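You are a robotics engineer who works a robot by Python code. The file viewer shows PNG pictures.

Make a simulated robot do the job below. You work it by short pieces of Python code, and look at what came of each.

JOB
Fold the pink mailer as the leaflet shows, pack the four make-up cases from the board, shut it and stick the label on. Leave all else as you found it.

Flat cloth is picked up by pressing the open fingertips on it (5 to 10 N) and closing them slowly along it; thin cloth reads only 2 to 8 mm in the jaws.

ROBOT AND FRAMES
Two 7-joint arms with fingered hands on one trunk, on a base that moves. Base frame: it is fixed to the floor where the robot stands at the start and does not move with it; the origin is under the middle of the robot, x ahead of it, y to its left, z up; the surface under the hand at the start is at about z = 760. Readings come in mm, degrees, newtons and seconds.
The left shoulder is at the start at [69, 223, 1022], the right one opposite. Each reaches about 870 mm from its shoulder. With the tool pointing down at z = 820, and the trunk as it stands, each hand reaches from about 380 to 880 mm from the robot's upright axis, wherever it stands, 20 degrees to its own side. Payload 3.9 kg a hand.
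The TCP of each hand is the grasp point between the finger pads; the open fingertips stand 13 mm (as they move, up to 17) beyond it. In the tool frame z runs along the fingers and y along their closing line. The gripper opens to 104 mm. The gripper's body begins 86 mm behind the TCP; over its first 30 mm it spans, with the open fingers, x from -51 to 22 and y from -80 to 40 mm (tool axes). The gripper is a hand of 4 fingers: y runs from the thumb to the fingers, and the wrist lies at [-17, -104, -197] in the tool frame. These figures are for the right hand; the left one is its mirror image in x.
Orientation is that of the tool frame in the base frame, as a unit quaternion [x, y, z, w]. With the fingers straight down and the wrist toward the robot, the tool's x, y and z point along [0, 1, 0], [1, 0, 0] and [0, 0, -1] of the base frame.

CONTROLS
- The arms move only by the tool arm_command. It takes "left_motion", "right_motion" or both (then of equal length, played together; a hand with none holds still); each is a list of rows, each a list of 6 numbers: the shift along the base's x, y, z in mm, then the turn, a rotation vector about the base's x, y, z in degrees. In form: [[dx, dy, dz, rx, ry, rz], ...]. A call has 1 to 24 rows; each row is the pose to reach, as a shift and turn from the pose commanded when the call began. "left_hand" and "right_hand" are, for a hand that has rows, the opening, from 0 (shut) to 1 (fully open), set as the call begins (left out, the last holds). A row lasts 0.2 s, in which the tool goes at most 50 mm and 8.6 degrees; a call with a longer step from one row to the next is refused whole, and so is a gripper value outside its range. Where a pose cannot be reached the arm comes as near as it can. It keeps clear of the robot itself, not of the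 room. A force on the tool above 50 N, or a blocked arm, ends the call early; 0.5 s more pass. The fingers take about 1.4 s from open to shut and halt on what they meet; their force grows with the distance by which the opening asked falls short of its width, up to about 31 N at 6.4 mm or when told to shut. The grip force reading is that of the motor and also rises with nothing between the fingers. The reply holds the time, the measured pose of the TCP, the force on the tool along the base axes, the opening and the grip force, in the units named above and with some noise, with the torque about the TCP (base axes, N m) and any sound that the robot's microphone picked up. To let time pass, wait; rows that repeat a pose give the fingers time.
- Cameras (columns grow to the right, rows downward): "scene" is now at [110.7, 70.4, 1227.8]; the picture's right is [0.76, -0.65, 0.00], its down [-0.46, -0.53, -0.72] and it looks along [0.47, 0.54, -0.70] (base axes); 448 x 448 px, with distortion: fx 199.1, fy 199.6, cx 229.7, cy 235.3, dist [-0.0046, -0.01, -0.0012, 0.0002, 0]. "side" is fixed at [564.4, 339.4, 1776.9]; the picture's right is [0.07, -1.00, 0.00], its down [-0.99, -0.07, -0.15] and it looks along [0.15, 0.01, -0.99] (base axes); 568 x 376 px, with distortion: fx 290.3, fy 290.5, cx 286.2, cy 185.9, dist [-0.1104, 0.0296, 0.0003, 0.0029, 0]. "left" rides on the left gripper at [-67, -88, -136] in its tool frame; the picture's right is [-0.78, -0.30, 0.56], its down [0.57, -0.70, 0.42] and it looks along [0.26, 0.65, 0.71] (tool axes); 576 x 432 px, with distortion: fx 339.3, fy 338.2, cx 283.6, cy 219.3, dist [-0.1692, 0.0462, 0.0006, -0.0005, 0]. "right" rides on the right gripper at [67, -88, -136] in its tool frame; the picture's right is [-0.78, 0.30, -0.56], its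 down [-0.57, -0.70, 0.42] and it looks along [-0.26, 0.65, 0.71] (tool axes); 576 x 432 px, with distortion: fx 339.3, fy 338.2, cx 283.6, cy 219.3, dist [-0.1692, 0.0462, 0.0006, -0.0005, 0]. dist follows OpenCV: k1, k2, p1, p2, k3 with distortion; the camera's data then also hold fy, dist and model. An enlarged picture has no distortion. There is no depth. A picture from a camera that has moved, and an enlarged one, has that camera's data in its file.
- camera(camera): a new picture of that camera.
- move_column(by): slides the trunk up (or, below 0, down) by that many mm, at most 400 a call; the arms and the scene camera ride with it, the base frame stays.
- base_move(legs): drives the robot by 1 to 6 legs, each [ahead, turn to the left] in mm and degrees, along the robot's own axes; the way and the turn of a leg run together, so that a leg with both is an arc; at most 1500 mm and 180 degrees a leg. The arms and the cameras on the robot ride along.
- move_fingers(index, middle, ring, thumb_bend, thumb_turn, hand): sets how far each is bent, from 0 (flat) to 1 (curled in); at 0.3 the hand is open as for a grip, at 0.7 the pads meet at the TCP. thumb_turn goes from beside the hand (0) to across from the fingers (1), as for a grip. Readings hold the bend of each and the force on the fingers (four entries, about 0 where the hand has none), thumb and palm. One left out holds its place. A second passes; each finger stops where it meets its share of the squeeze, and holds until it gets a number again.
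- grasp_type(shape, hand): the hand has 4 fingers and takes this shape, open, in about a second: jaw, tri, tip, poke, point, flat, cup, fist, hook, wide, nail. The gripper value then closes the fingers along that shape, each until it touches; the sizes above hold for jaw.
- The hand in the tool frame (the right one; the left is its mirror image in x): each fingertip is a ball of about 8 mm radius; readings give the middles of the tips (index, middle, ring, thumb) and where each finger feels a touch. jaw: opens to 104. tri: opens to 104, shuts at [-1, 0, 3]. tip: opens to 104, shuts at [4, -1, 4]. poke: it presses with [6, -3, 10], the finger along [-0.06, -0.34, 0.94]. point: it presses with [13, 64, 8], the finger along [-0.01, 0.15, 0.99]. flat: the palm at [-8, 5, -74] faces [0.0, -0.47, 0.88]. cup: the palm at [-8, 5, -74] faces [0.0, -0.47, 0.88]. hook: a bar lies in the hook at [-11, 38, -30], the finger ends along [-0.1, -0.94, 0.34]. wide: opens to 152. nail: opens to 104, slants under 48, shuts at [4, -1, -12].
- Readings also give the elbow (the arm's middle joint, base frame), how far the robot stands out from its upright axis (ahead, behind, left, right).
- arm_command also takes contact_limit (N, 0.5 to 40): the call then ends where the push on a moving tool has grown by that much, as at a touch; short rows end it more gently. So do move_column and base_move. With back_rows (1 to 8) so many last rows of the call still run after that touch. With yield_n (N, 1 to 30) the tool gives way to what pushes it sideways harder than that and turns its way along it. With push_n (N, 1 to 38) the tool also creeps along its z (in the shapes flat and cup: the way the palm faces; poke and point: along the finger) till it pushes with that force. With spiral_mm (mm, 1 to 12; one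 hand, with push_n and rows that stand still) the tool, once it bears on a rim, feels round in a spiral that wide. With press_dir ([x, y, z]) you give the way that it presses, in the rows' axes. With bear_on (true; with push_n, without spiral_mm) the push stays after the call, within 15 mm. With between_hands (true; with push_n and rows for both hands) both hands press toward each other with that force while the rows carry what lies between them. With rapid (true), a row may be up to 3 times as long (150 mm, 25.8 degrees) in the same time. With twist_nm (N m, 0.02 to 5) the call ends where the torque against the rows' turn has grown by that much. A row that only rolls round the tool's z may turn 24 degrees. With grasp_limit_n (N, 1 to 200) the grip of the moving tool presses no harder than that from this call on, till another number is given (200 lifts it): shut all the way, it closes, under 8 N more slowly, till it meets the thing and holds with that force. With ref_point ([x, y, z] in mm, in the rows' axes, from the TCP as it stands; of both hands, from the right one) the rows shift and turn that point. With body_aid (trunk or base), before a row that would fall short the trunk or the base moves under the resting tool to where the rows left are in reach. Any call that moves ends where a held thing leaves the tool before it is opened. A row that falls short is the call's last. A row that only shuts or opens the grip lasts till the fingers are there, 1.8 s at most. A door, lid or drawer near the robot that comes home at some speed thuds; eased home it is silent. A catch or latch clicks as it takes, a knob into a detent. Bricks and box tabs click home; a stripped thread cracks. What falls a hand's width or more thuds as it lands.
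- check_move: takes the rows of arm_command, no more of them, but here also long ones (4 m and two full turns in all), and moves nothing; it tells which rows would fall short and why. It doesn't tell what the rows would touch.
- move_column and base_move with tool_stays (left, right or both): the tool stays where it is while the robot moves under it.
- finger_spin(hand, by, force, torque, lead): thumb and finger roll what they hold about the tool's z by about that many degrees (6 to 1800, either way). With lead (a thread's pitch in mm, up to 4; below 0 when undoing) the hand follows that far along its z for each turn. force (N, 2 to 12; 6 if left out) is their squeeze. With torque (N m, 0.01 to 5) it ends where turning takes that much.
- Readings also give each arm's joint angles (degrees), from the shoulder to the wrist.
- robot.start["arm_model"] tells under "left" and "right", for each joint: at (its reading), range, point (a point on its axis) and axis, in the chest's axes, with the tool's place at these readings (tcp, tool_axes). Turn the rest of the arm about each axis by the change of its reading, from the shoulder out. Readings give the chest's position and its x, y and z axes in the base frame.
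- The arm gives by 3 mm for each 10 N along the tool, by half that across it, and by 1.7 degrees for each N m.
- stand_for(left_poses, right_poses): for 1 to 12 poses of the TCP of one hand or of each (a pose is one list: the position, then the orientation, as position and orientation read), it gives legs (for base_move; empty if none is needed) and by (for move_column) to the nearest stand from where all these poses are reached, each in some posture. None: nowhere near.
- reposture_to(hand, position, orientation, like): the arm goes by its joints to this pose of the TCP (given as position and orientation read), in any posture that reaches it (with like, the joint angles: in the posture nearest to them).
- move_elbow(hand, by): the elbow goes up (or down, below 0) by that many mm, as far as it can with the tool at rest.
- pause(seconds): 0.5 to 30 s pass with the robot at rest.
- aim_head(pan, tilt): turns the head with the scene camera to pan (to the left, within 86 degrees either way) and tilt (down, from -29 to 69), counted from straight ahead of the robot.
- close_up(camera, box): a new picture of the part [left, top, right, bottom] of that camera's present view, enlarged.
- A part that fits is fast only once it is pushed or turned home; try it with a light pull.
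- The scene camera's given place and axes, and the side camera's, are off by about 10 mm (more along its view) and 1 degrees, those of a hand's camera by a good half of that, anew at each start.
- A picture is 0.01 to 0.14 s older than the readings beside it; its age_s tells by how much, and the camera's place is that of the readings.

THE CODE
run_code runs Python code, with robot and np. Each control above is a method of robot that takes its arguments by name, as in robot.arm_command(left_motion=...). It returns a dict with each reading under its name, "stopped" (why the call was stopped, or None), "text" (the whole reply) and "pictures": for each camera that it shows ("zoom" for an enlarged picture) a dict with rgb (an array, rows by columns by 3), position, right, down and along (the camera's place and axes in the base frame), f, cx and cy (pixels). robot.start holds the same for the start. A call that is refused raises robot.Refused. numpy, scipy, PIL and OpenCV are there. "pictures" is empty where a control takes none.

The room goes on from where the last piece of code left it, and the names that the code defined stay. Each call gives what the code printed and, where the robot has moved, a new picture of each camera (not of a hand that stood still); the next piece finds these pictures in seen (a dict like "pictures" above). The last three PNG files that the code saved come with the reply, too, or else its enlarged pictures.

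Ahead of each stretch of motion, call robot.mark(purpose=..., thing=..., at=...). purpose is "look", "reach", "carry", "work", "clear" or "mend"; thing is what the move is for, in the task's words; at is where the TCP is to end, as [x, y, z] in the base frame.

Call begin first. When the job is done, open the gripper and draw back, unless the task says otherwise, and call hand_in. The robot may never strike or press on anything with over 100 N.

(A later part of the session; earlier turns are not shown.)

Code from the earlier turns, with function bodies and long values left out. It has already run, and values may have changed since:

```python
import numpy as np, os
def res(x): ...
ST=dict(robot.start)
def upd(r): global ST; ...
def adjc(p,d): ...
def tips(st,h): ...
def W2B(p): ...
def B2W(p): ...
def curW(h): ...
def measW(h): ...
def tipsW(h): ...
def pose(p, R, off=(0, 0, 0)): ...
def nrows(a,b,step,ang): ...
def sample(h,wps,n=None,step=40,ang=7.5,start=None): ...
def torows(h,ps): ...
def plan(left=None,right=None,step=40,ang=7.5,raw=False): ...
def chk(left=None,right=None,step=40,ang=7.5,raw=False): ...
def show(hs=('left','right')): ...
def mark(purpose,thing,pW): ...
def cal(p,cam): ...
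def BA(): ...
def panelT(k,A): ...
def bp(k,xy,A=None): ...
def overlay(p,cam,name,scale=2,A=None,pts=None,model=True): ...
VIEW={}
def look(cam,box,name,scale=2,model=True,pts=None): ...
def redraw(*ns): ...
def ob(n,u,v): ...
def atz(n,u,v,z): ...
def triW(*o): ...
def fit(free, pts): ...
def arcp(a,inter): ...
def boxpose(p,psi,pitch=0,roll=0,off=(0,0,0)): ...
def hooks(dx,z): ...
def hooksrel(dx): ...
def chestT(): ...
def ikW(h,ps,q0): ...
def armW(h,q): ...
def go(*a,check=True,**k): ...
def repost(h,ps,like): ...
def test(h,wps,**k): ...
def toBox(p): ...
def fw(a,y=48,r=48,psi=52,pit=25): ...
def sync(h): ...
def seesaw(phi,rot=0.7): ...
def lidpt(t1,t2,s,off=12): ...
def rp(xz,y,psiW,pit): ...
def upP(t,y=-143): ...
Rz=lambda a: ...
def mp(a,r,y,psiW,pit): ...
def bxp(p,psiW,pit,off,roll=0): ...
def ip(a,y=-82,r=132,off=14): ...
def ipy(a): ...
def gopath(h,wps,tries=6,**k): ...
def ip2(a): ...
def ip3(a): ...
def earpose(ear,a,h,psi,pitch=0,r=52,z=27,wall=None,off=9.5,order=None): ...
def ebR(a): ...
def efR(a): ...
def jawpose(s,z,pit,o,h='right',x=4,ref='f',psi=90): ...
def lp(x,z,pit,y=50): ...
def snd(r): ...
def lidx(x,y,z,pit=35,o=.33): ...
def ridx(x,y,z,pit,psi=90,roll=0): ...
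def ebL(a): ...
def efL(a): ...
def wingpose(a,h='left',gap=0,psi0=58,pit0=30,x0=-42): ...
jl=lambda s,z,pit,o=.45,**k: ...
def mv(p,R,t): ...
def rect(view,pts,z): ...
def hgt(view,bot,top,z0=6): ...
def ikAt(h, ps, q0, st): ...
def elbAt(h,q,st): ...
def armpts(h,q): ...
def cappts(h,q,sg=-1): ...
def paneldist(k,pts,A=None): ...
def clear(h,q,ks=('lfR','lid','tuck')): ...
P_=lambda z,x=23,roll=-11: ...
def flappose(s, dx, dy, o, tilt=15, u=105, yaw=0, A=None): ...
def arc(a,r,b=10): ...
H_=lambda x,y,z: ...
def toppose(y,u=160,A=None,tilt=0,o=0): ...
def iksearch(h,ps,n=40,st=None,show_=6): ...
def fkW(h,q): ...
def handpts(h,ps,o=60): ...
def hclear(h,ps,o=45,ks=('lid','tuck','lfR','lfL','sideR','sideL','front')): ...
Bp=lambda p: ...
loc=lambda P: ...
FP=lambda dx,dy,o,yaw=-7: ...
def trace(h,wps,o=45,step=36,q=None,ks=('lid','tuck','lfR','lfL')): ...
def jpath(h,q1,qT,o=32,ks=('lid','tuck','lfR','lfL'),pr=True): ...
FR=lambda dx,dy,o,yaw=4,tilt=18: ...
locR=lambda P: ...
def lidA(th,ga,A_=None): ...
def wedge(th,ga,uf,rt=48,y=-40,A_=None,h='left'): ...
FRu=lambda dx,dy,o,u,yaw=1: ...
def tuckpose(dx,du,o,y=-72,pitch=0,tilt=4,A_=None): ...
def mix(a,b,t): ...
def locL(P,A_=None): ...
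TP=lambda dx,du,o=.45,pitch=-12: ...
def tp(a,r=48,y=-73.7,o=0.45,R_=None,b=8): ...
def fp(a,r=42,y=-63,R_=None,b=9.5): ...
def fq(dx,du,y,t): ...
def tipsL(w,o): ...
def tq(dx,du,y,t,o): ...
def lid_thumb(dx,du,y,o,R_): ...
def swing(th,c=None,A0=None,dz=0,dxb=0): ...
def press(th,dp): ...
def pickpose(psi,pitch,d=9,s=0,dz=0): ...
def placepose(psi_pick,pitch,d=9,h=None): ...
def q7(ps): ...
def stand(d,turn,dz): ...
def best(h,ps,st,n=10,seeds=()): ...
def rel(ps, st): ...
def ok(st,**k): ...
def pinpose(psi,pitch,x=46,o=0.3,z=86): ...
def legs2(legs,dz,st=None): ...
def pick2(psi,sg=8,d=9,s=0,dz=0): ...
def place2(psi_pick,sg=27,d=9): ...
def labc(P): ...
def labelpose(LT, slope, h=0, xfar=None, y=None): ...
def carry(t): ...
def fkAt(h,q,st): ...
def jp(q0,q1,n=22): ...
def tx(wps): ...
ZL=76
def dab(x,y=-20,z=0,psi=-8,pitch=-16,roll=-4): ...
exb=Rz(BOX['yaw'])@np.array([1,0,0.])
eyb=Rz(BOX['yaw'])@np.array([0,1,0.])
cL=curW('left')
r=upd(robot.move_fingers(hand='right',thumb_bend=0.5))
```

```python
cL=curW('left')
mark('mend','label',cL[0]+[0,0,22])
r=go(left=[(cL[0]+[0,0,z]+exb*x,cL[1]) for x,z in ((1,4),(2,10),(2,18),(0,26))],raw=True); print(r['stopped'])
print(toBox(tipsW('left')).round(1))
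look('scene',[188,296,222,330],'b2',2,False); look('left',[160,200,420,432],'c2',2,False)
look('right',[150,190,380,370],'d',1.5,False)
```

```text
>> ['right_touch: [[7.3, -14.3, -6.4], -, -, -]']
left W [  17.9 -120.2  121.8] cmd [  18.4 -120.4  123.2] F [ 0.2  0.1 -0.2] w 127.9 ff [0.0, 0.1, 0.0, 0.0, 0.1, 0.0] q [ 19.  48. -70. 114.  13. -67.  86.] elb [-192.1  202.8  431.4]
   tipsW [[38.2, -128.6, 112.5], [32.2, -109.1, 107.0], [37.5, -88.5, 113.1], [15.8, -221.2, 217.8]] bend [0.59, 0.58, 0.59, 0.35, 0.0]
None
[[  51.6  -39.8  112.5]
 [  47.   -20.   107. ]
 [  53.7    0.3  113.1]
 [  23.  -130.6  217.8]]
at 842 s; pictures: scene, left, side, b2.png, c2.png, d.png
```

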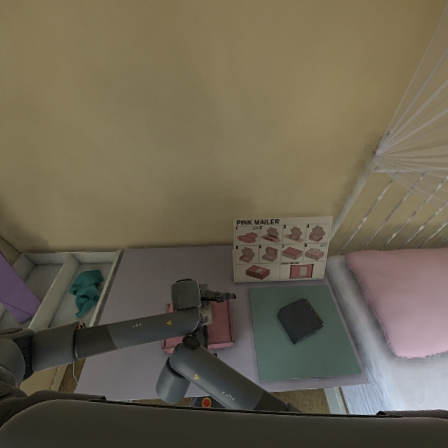

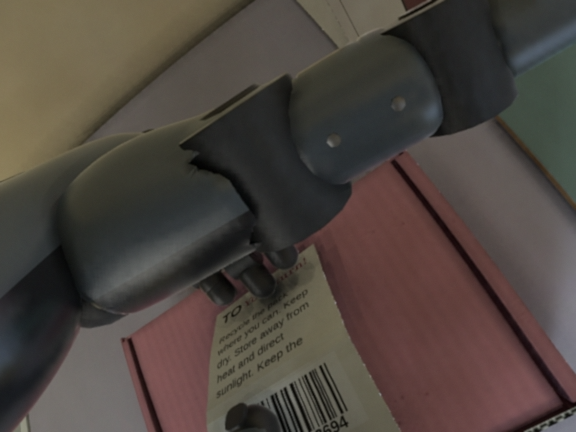

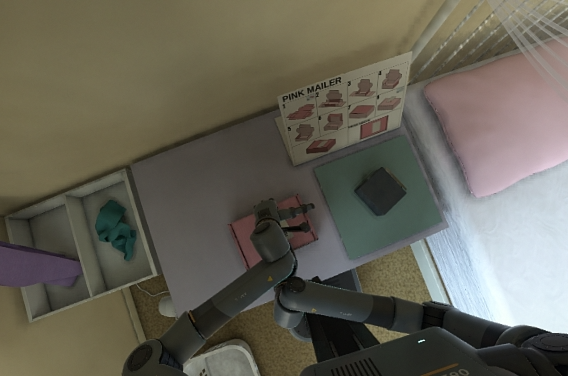

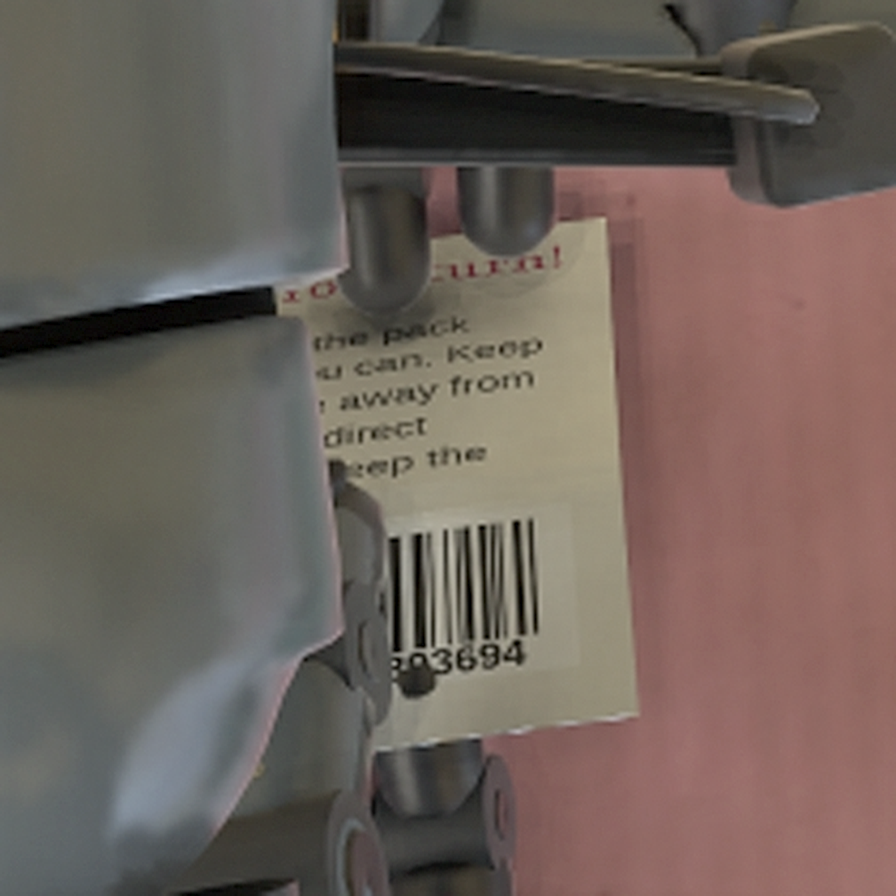

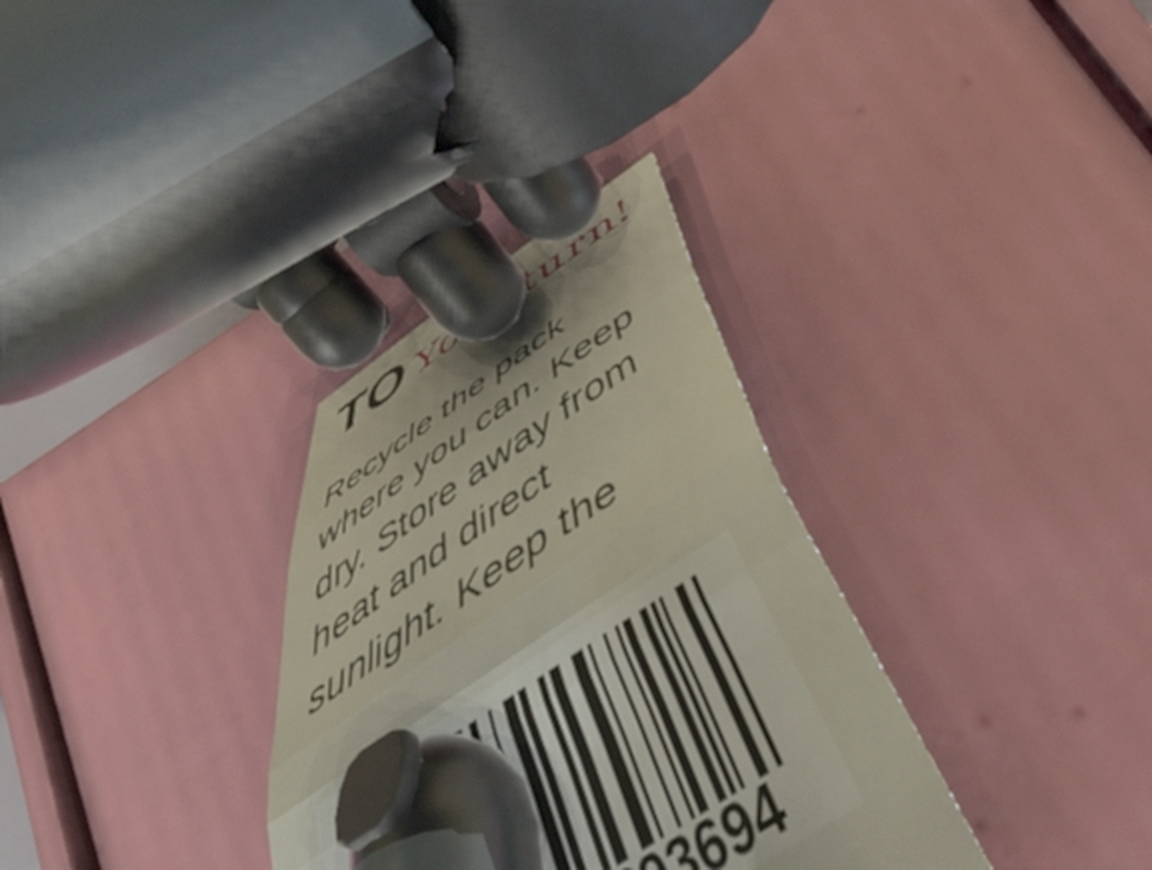

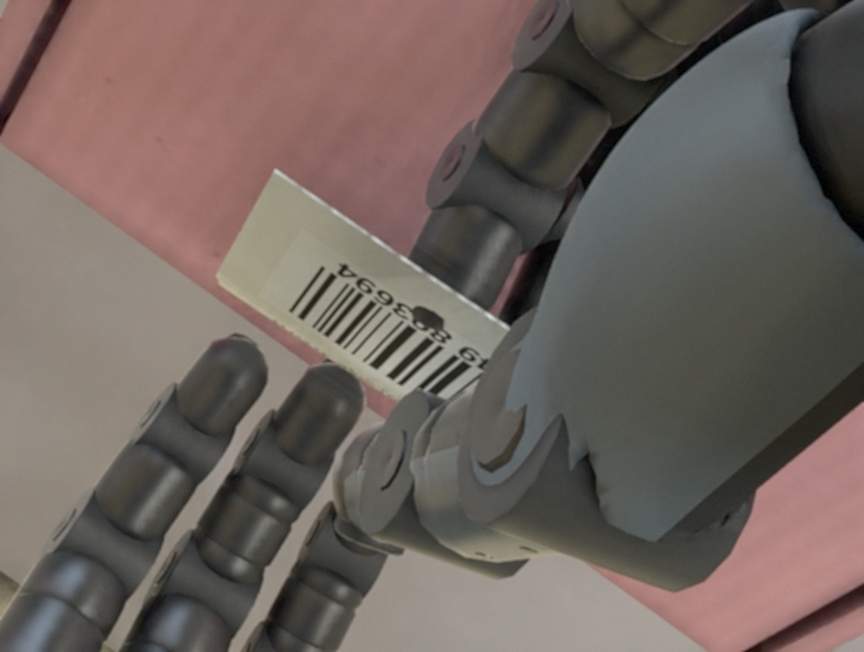

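```python
FO3=np.array([11,60,4.])
def pad(x,y=-20,z=0,psi=-80,pitch=28,roll=-3): return boxpose((x,y,ZL+8+z),psi,pitch,roll,FO3)
w=pad(46); print([toBox(w[0]+w[1]@np.array(v)).round(1).tolist() for v in ([-12,59,3],[11,60,4],[35,60,0],[17,-104,-197],[0,-80,-110],[-67,-88,-136])])
cL=curW('left'); hv=pad(48,10,48)
wl=[(cL[0]+exb*12+eyb*15+[0,0,14],mix(cL,hv,0.08)[1]),(mix(cL,hv,0.5)[0]+exb*15+[0,0,22],mix(cL,hv,0.5)[1]),hv]
qq=np.array(ST['left_joint angles'])
for w in plan(left=wl+[pad(46),pad(-40)],step=50,ang=14)['left']:
    qq,e=ikW('left',w,qq); print(toBox(w[0]).round(),toBox(w[0]+w[1]@FO3).round(),round(e,1),qq.round(),toBox(armpts('left',qq)[0][[3,5]]).round().tolist())
print(test('left',wl+[pad(46)]))
```

```text
[[23.2, -22.7, 85.6], [46.0, -20.0, 84.0], [69.5, -14.0, 86.3], [15.5, 217.5, 184.0], [6.2, 152.9, 119.5], [-62.0, 160.4, 142.1]]
[ 44. -10. 137.] [103. -13. 121.] 0.1 [ 18.  57. -69. 117.  11. -54.  79.] [[-164.0, 341.0, 459.0], [-13.0, 48.0, 345.0]]
[ 44.   0. 137.] [103. -14. 128.] 0.0 [ 15.  62. -69. 117.   6. -38.  73.] [[-177.0, 360.0, 477.0], [-19.0, 85.0, 334.0]]
[ 44.  11. 138.] [100. -15. 135.] 0.1 [ 13.  66. -68. 114.   1. -22.  69.] [[-188.0, 373.0, 491.0], [-18.0, 122.0, 321.0]]
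[ 41.  24. 133.] [ 91. -12. 137.] 0.1 [  9.  68. -66. 108.  -4.  -5.  64.] [[-201.0, 379.0, 495.0], [-15.0, 159.0, 301.0]]
[ 36.  37. 124.] [ 78.  -6. 136.] 0.1 [  6.  67. -63. 101.  -9.  11.  57.] [[-210.0, 379.0, 489.0], [-8.0, 194.0, 277.0]]
[ 31.  50. 115.] [ 62.   1. 134.] 0.1 [  6.  65. -63.  92. -11.  28.  49.] [[-210.0, 374.0, 481.0], [4.0, 225.0, 252.0]]
[ 26.  58. 102.] [ 48.   6. 126.] 0.0 [  9.  61. -64.  82. -12.  41.  43.] [[-201.0, 363.0, 467.0], [17.0, 244.0, 226.0]]
[25. 34. 64.] [ 46. -18.  88.] 0.0 [ 10.  53. -66.  74. -12.  41.  40.] [[-196.0, 336.0, 437.0], [15.0, 220.0, 187.0]]
[-16.  32.  60.] [  5. -20.  84.] 0.0 [  4.  55. -65.  80. -13.  38.  37.] [[-221.0, 347.0, 439.0], [-25.0, 218.0, 183.0]]
[-62.  32.  60.] [-40. -20.  84.] 0.0 [ -3.  57. -63.  86. -13.  36.  33.] [[-250.0, 358.0, 444.0], [-71.0, 218.0, 183.0]]
every row is in reach
at 842 s; pictures: scene, side
```

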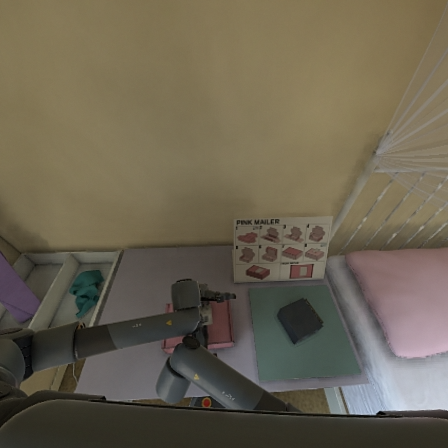

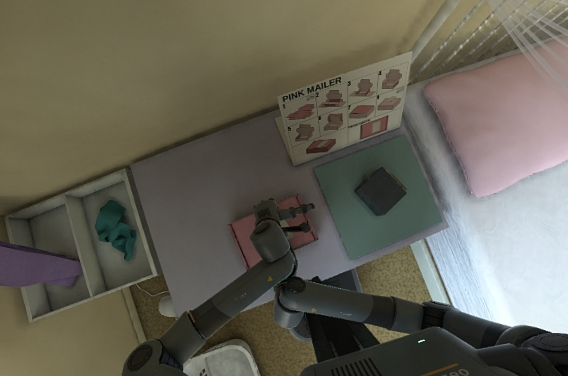

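```python
mark('reach','label',hv[0])
r=upd(robot.move_fingers(hand='left',index=0.3,middle=0.3,ring=0.3,thumb_bend=0.75)); print(r['left_fingertips'],r['left_bend'],r['left_finger forces']); print(toBox(tipsW('left')).round(1))
pL,RL=measW('left'); pR,RR=measW('right'); TH=(tipsW('left')[3]-pL)@RL; print(TH)
RP=pR+np.array([[0,-34,2],[0,-44,-16],[0,-50,-52],[0,-50,-90],[0,-70,-110],[-17,-104,-197],[67,-88,-136],[-40,-70,-125],[-35,0,-13],[-40,12,25],[-45,25,60]])@RR.T
LQ=np.array([TH,[-67,-88,-136],[-60,-20,-90],[-12,59,3],[11,60,4],[0,-80,-110]])
cL=curW('left')
wl=[(cL[0]+exb*10+eyb*35+[0,0,14],mix(cL,hv,0.05)[1]),(mix(cL,hv,0.5)[0]+exb*15+eyb*25+[0,0,22],mix(cL,hv,0.5)[1]),hv]
for w in plan(left=wl,step=25,ang=10)['left']:
    print(np.linalg.norm((w[0]+LQ@w[1].T)[:,None]-RP[None],axis=2).min(1).round())
```

```text
[[-12.0, 55.9, 3.5], [11.3, 59.6, 4.3], [35.0, 60.2, 0.5], [-95.7, 9.7, -62.0]] [0.33, 0.31, 0.3, 0.36, 0.0] [0.0, 0.0, 0.0, 0.1, 0.1, 0.0]
[[  84.5  -43.4  103.9]
 [  87.8  -20.3  100.3]
 [  89.4    3.6  102. ]
 [  58.8 -121.1  185.9]]
[-95.7   9.7 -62. ]
[117. 125.  98.  80.  72.  88.]
[105. 118.  94.  81.  78.  99.]
[ 89. 108.  83.  82.  82. 105.]
[ 74.  99.  76.  82.  84. 117.]
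[ 58.  95.  76.  81.  85. 131.]
[ 44.  94.  78.  77.  82. 142.]
[ 36. 100.  83.  68.  74. 154.]
[ 38. 117.  92.  60.  66. 162.]
[ 54. 141. 104.  52.  58. 170.]
[ 76. 167. 111.  38.  50. 179.]
at 843 s; pictures: scene, left, side
```

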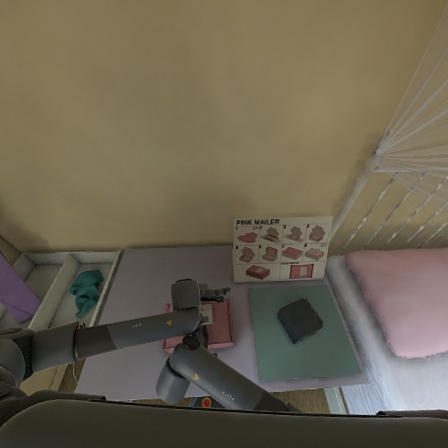

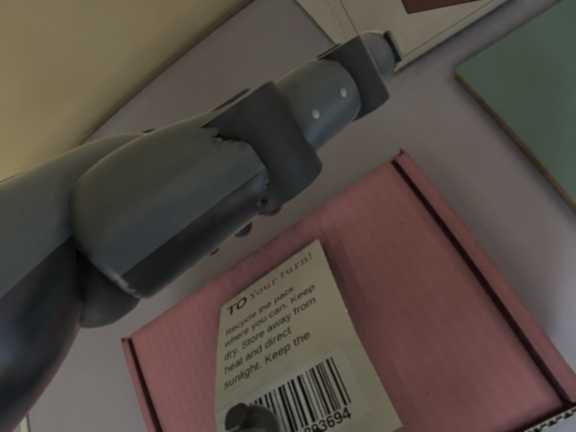

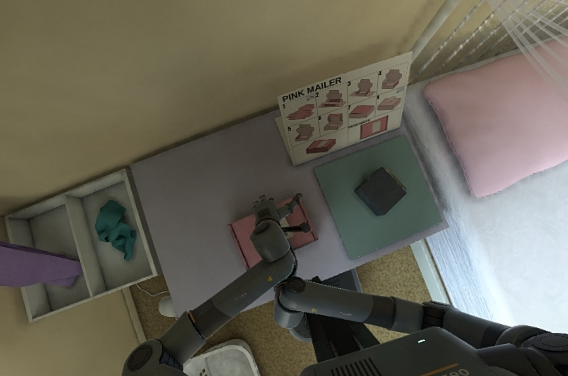

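```python
hv=pad(56,22,46)
wl=[(cL[0]+exb*15+eyb*40+[0,0,14],mix(cL,hv,0.05)[1]),(mix(cL,hv,0.5)[0]+exb*28+eyb*35+[0,0,22],mix(cL,hv,0.5)[1]),hv]
mark('reach','label',hv[0])
r=go(left=wl,step=25,ang=7); print(r['stopped'],r['left_fingertips']); print(toBox(tipsW('left')).round(1))
look('side',[252,195,302,245],'a',2,False); look('scene',[182,296,222,336],'b',2,False); look('left',None,'c',2,False)
```

```text
>> ['right_touch: [[6.5, -8.9, -4.4], -, -, -]']
left W [ 12.4 -14.3 103.6] cmd [ 13.3 -16.3 106. ] F [-0.8  0.6  0.1] w 85.9 ff [0.1, 0.0, 0.0, 0.0, 0.0, 0.1] q [ 12.  64. -70.  82.  -6.  42.  39.] elb [-228.5  261.1  477.6]
   tipsW [[15.7, -69.4, 129.0], [37.2, -65.0, 127.9], [60.6, -57.3, 129.6], [-68.5, -27.4, 168.0]] bend [0.3, 0.3, 0.3, 0.76, 0.0]
None [[-11.4, 59.6, 3.4], [10.5, 60.4, 3.9], [35.0, 60.2, 0.5], [-84.6, 22.0, -56.7]]
[[ 33.2  20.8 129. ]
 [ 54.9  23.7 127.9]
 [ 78.8  29.8 129.6]
 [-47.9  68.5 168. ]]
at 850 s; pictures: scene, right, left, side, a.png, b.png, c.png
```

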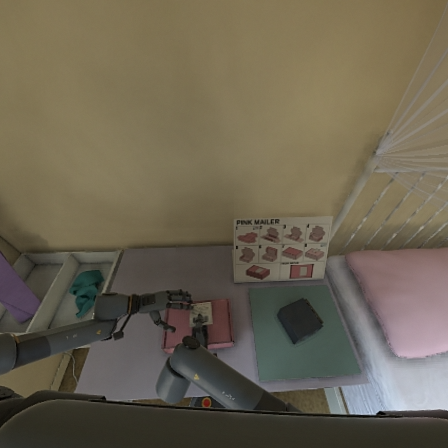

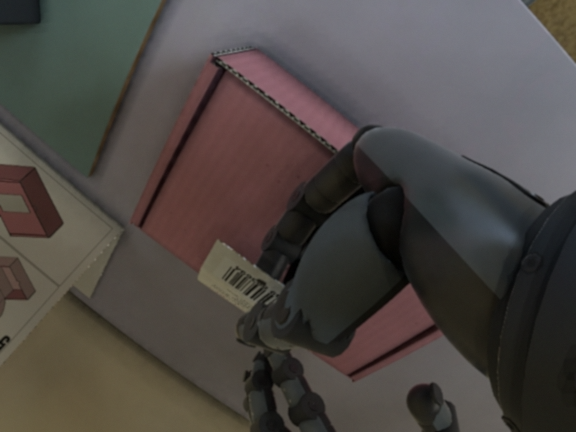

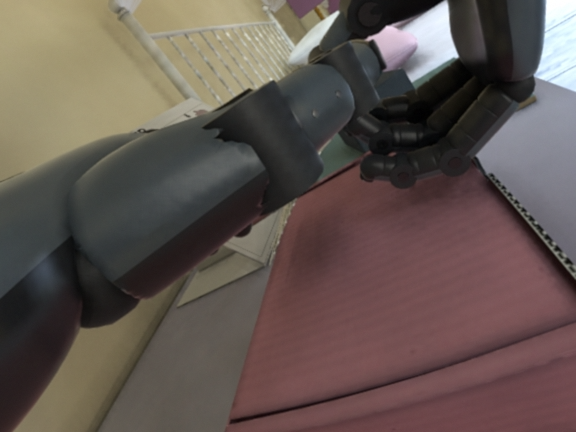

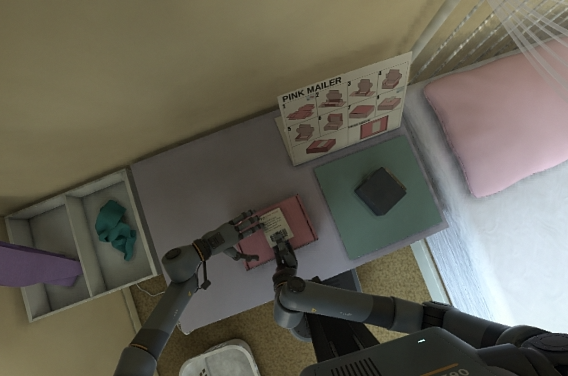

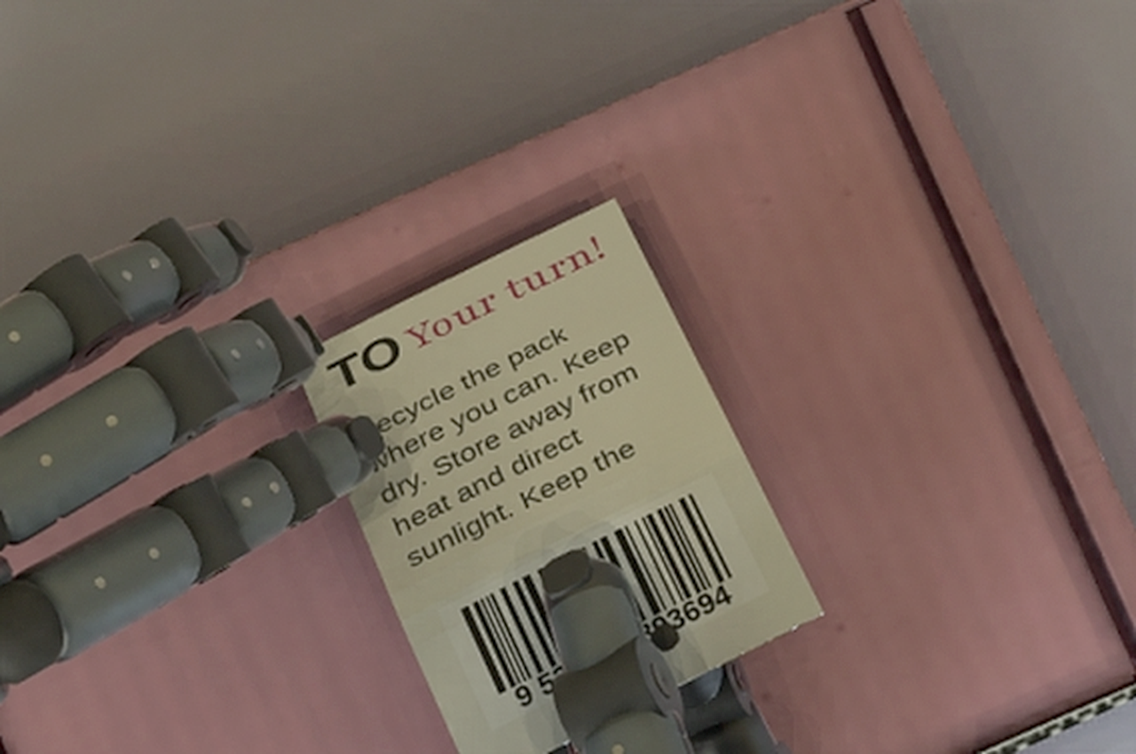

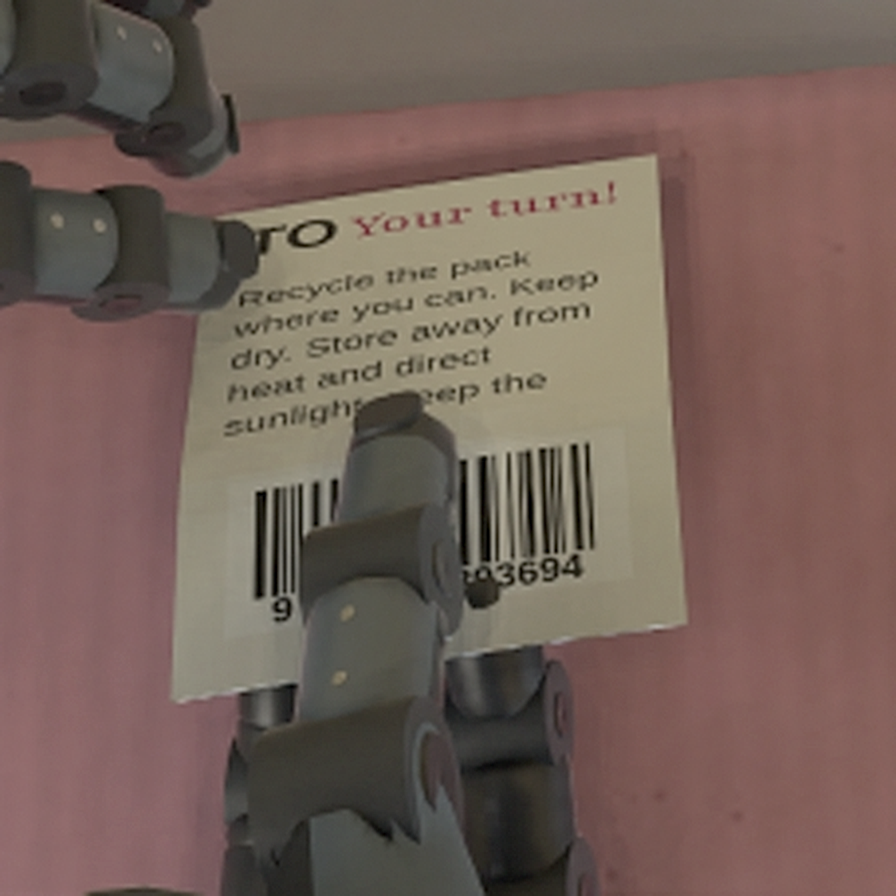

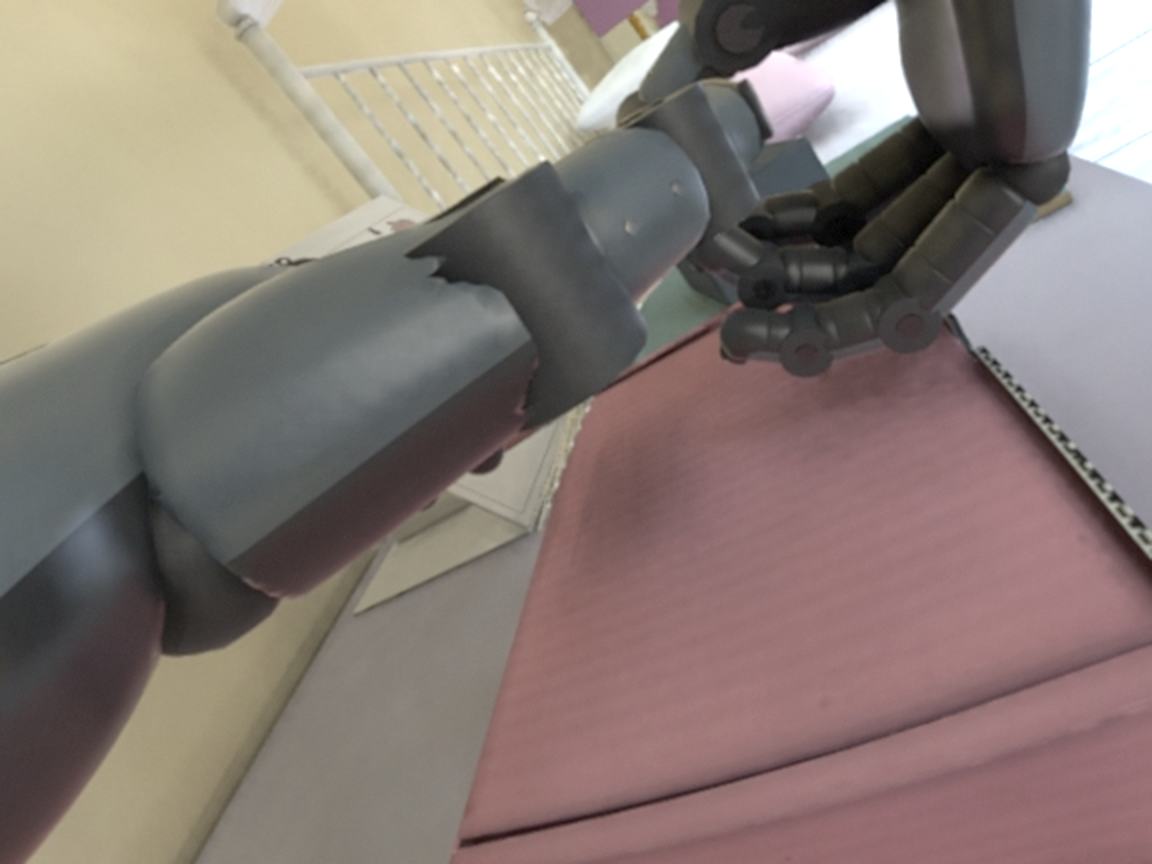

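```python
import inspect
look('side',[245,190,310,255],'a')
look('scene',[172,286,232,346],'b')
look('left',None,'l')
```

```text
at 850 s; pictures: a.png, b.png, l.png
```

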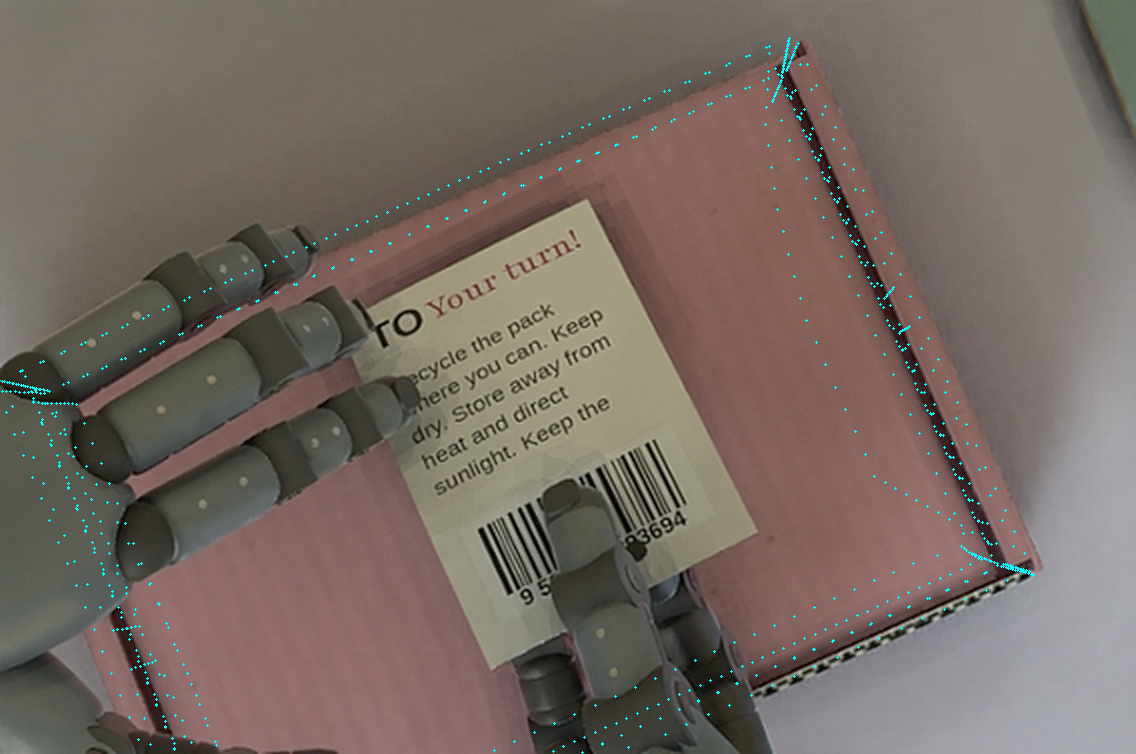

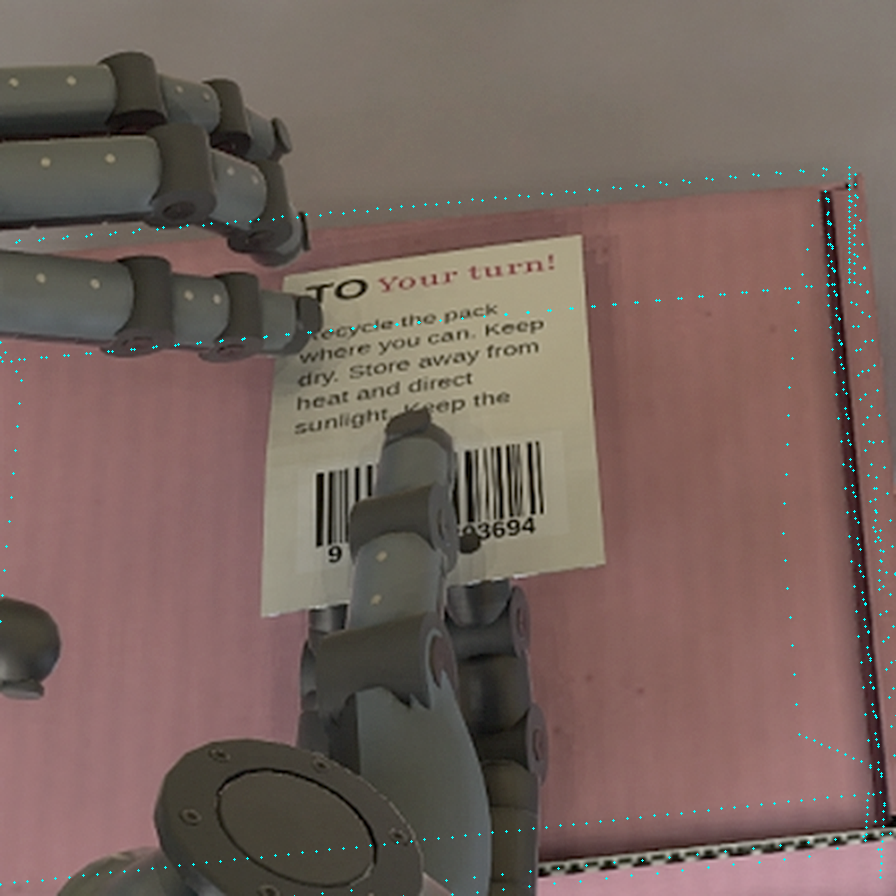

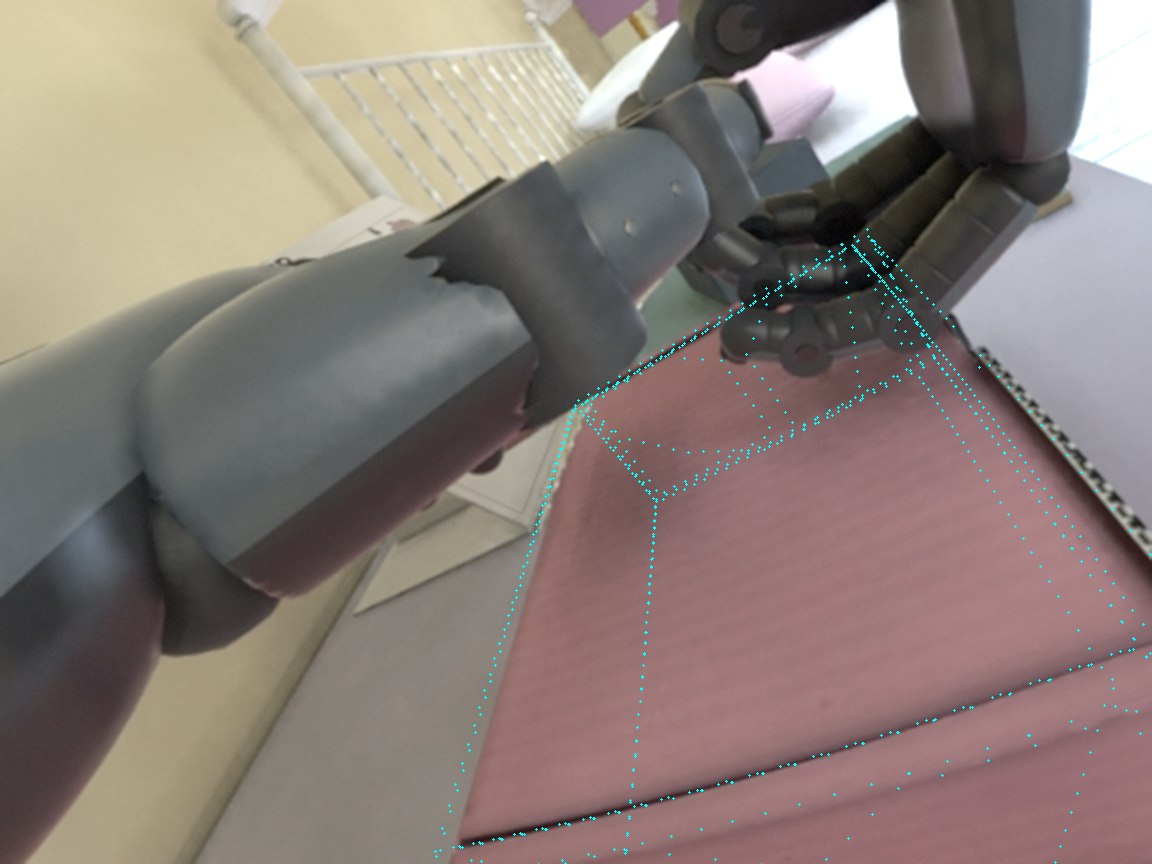

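```python
for nm,a,b in [('fr',(586,199),(581,235)),('nr',(757,532),(606,564)),('nl',(491,670),(261,617))]:
    X,e=triW(('a',*a),('b',*b)); print(nm,toBox(X).round(1),e)
for z in (76,80,85,90,95): print(z,toBox(atz('b',284,276,z)).round(1),toBox(atz('b',581,235,z)).round(1),toBox(atz('a',586,199,z)).round(1))
print([k for k in VIEW])
look('scene',None,'s',model=False)
look('right',None,'r',model=False)
```

```text
fr [ 62.7 -48.8  94. ] [0.4 0.4]
nr [-36.3 -54.5 147.8] [0.4 0.4]
nl [-40.8  21.2 149.8] [0.6 0.6]
76 [66.5 30.4 76. ] [ 70.3 -47.6  76. ] [ 63.9 -49.4  76. ]
80 [64.8 29.7 80. ] [ 68.6 -47.7  80. ] [ 63.7 -49.3  80. ]
85 [62.7 29.  85. ] [ 66.4 -48.   85. ] [ 63.3 -49.3  85. ]
90 [60.6 28.2 90. ] [ 64.3 -48.2  90. ] [ 63.  -49.2  90. ]
95 [58.5 27.5 95. ] [ 62.2 -48.5  95. ] [ 62.7 -49.2  95. ]
['a', 'b', 'c', 'S2', 'R0', 'C2', 'sc', 'sd', 'lf', 'sc2', 'rt', 'rt2', 's2', 'd2', 'h3', 's3', 'h4', 's4', 'd', 'e', 'b2', 'd3', 'c2', 'l']
at 850 s; pictures: s.png, r.png
```

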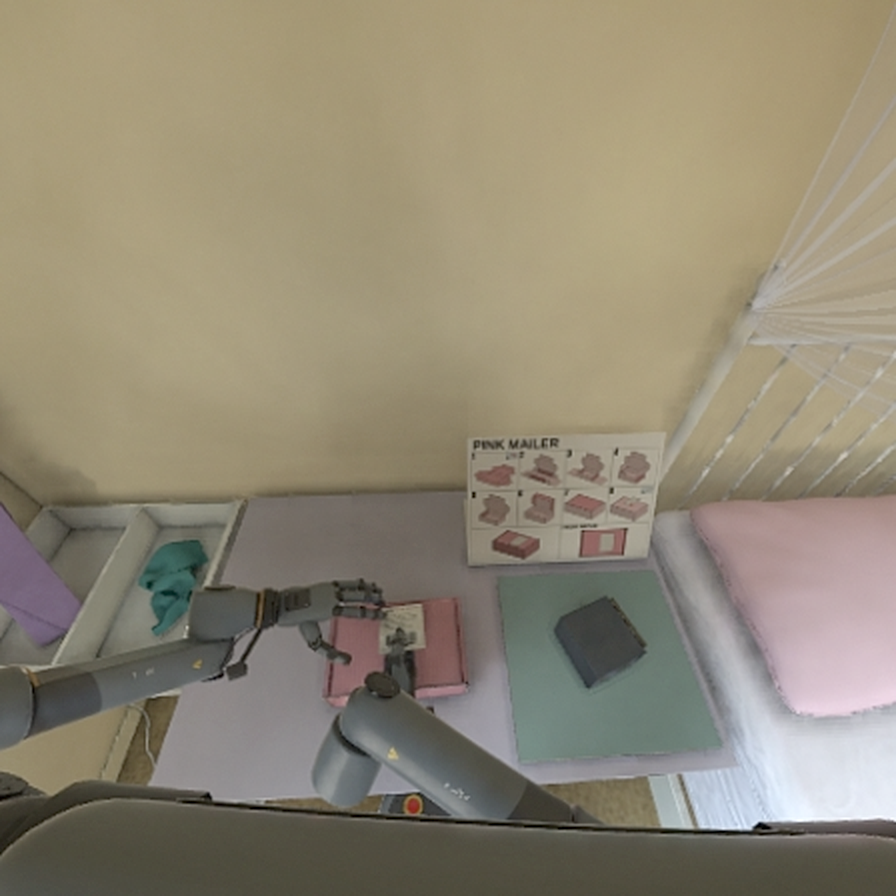

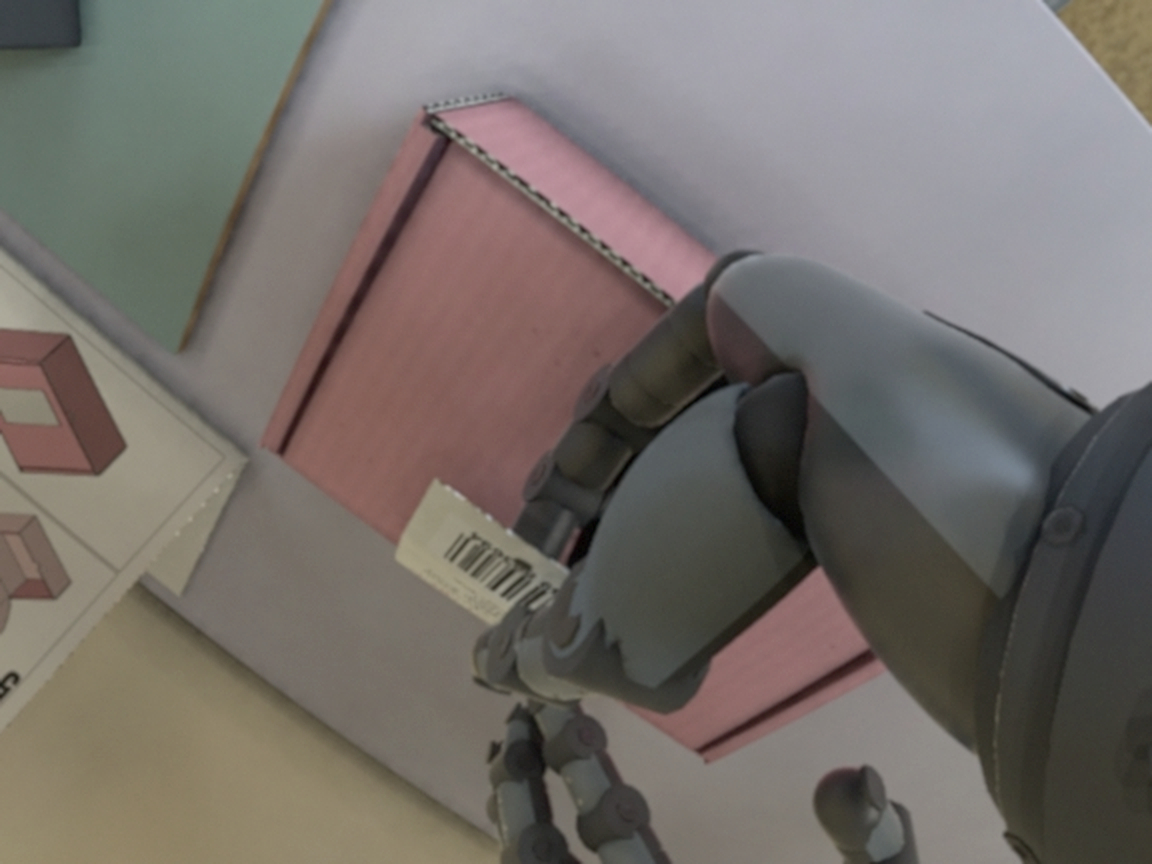

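```python
look('scene',[275,256,330,286],'lf',model=False)
look('scene',[230,212,335,288],'lf2',model=False)
look('right',[160,210,320,340],'r2',model=False)
```

```text
at 850 s; pictures: lf.png, lf2.png, r2.png
```

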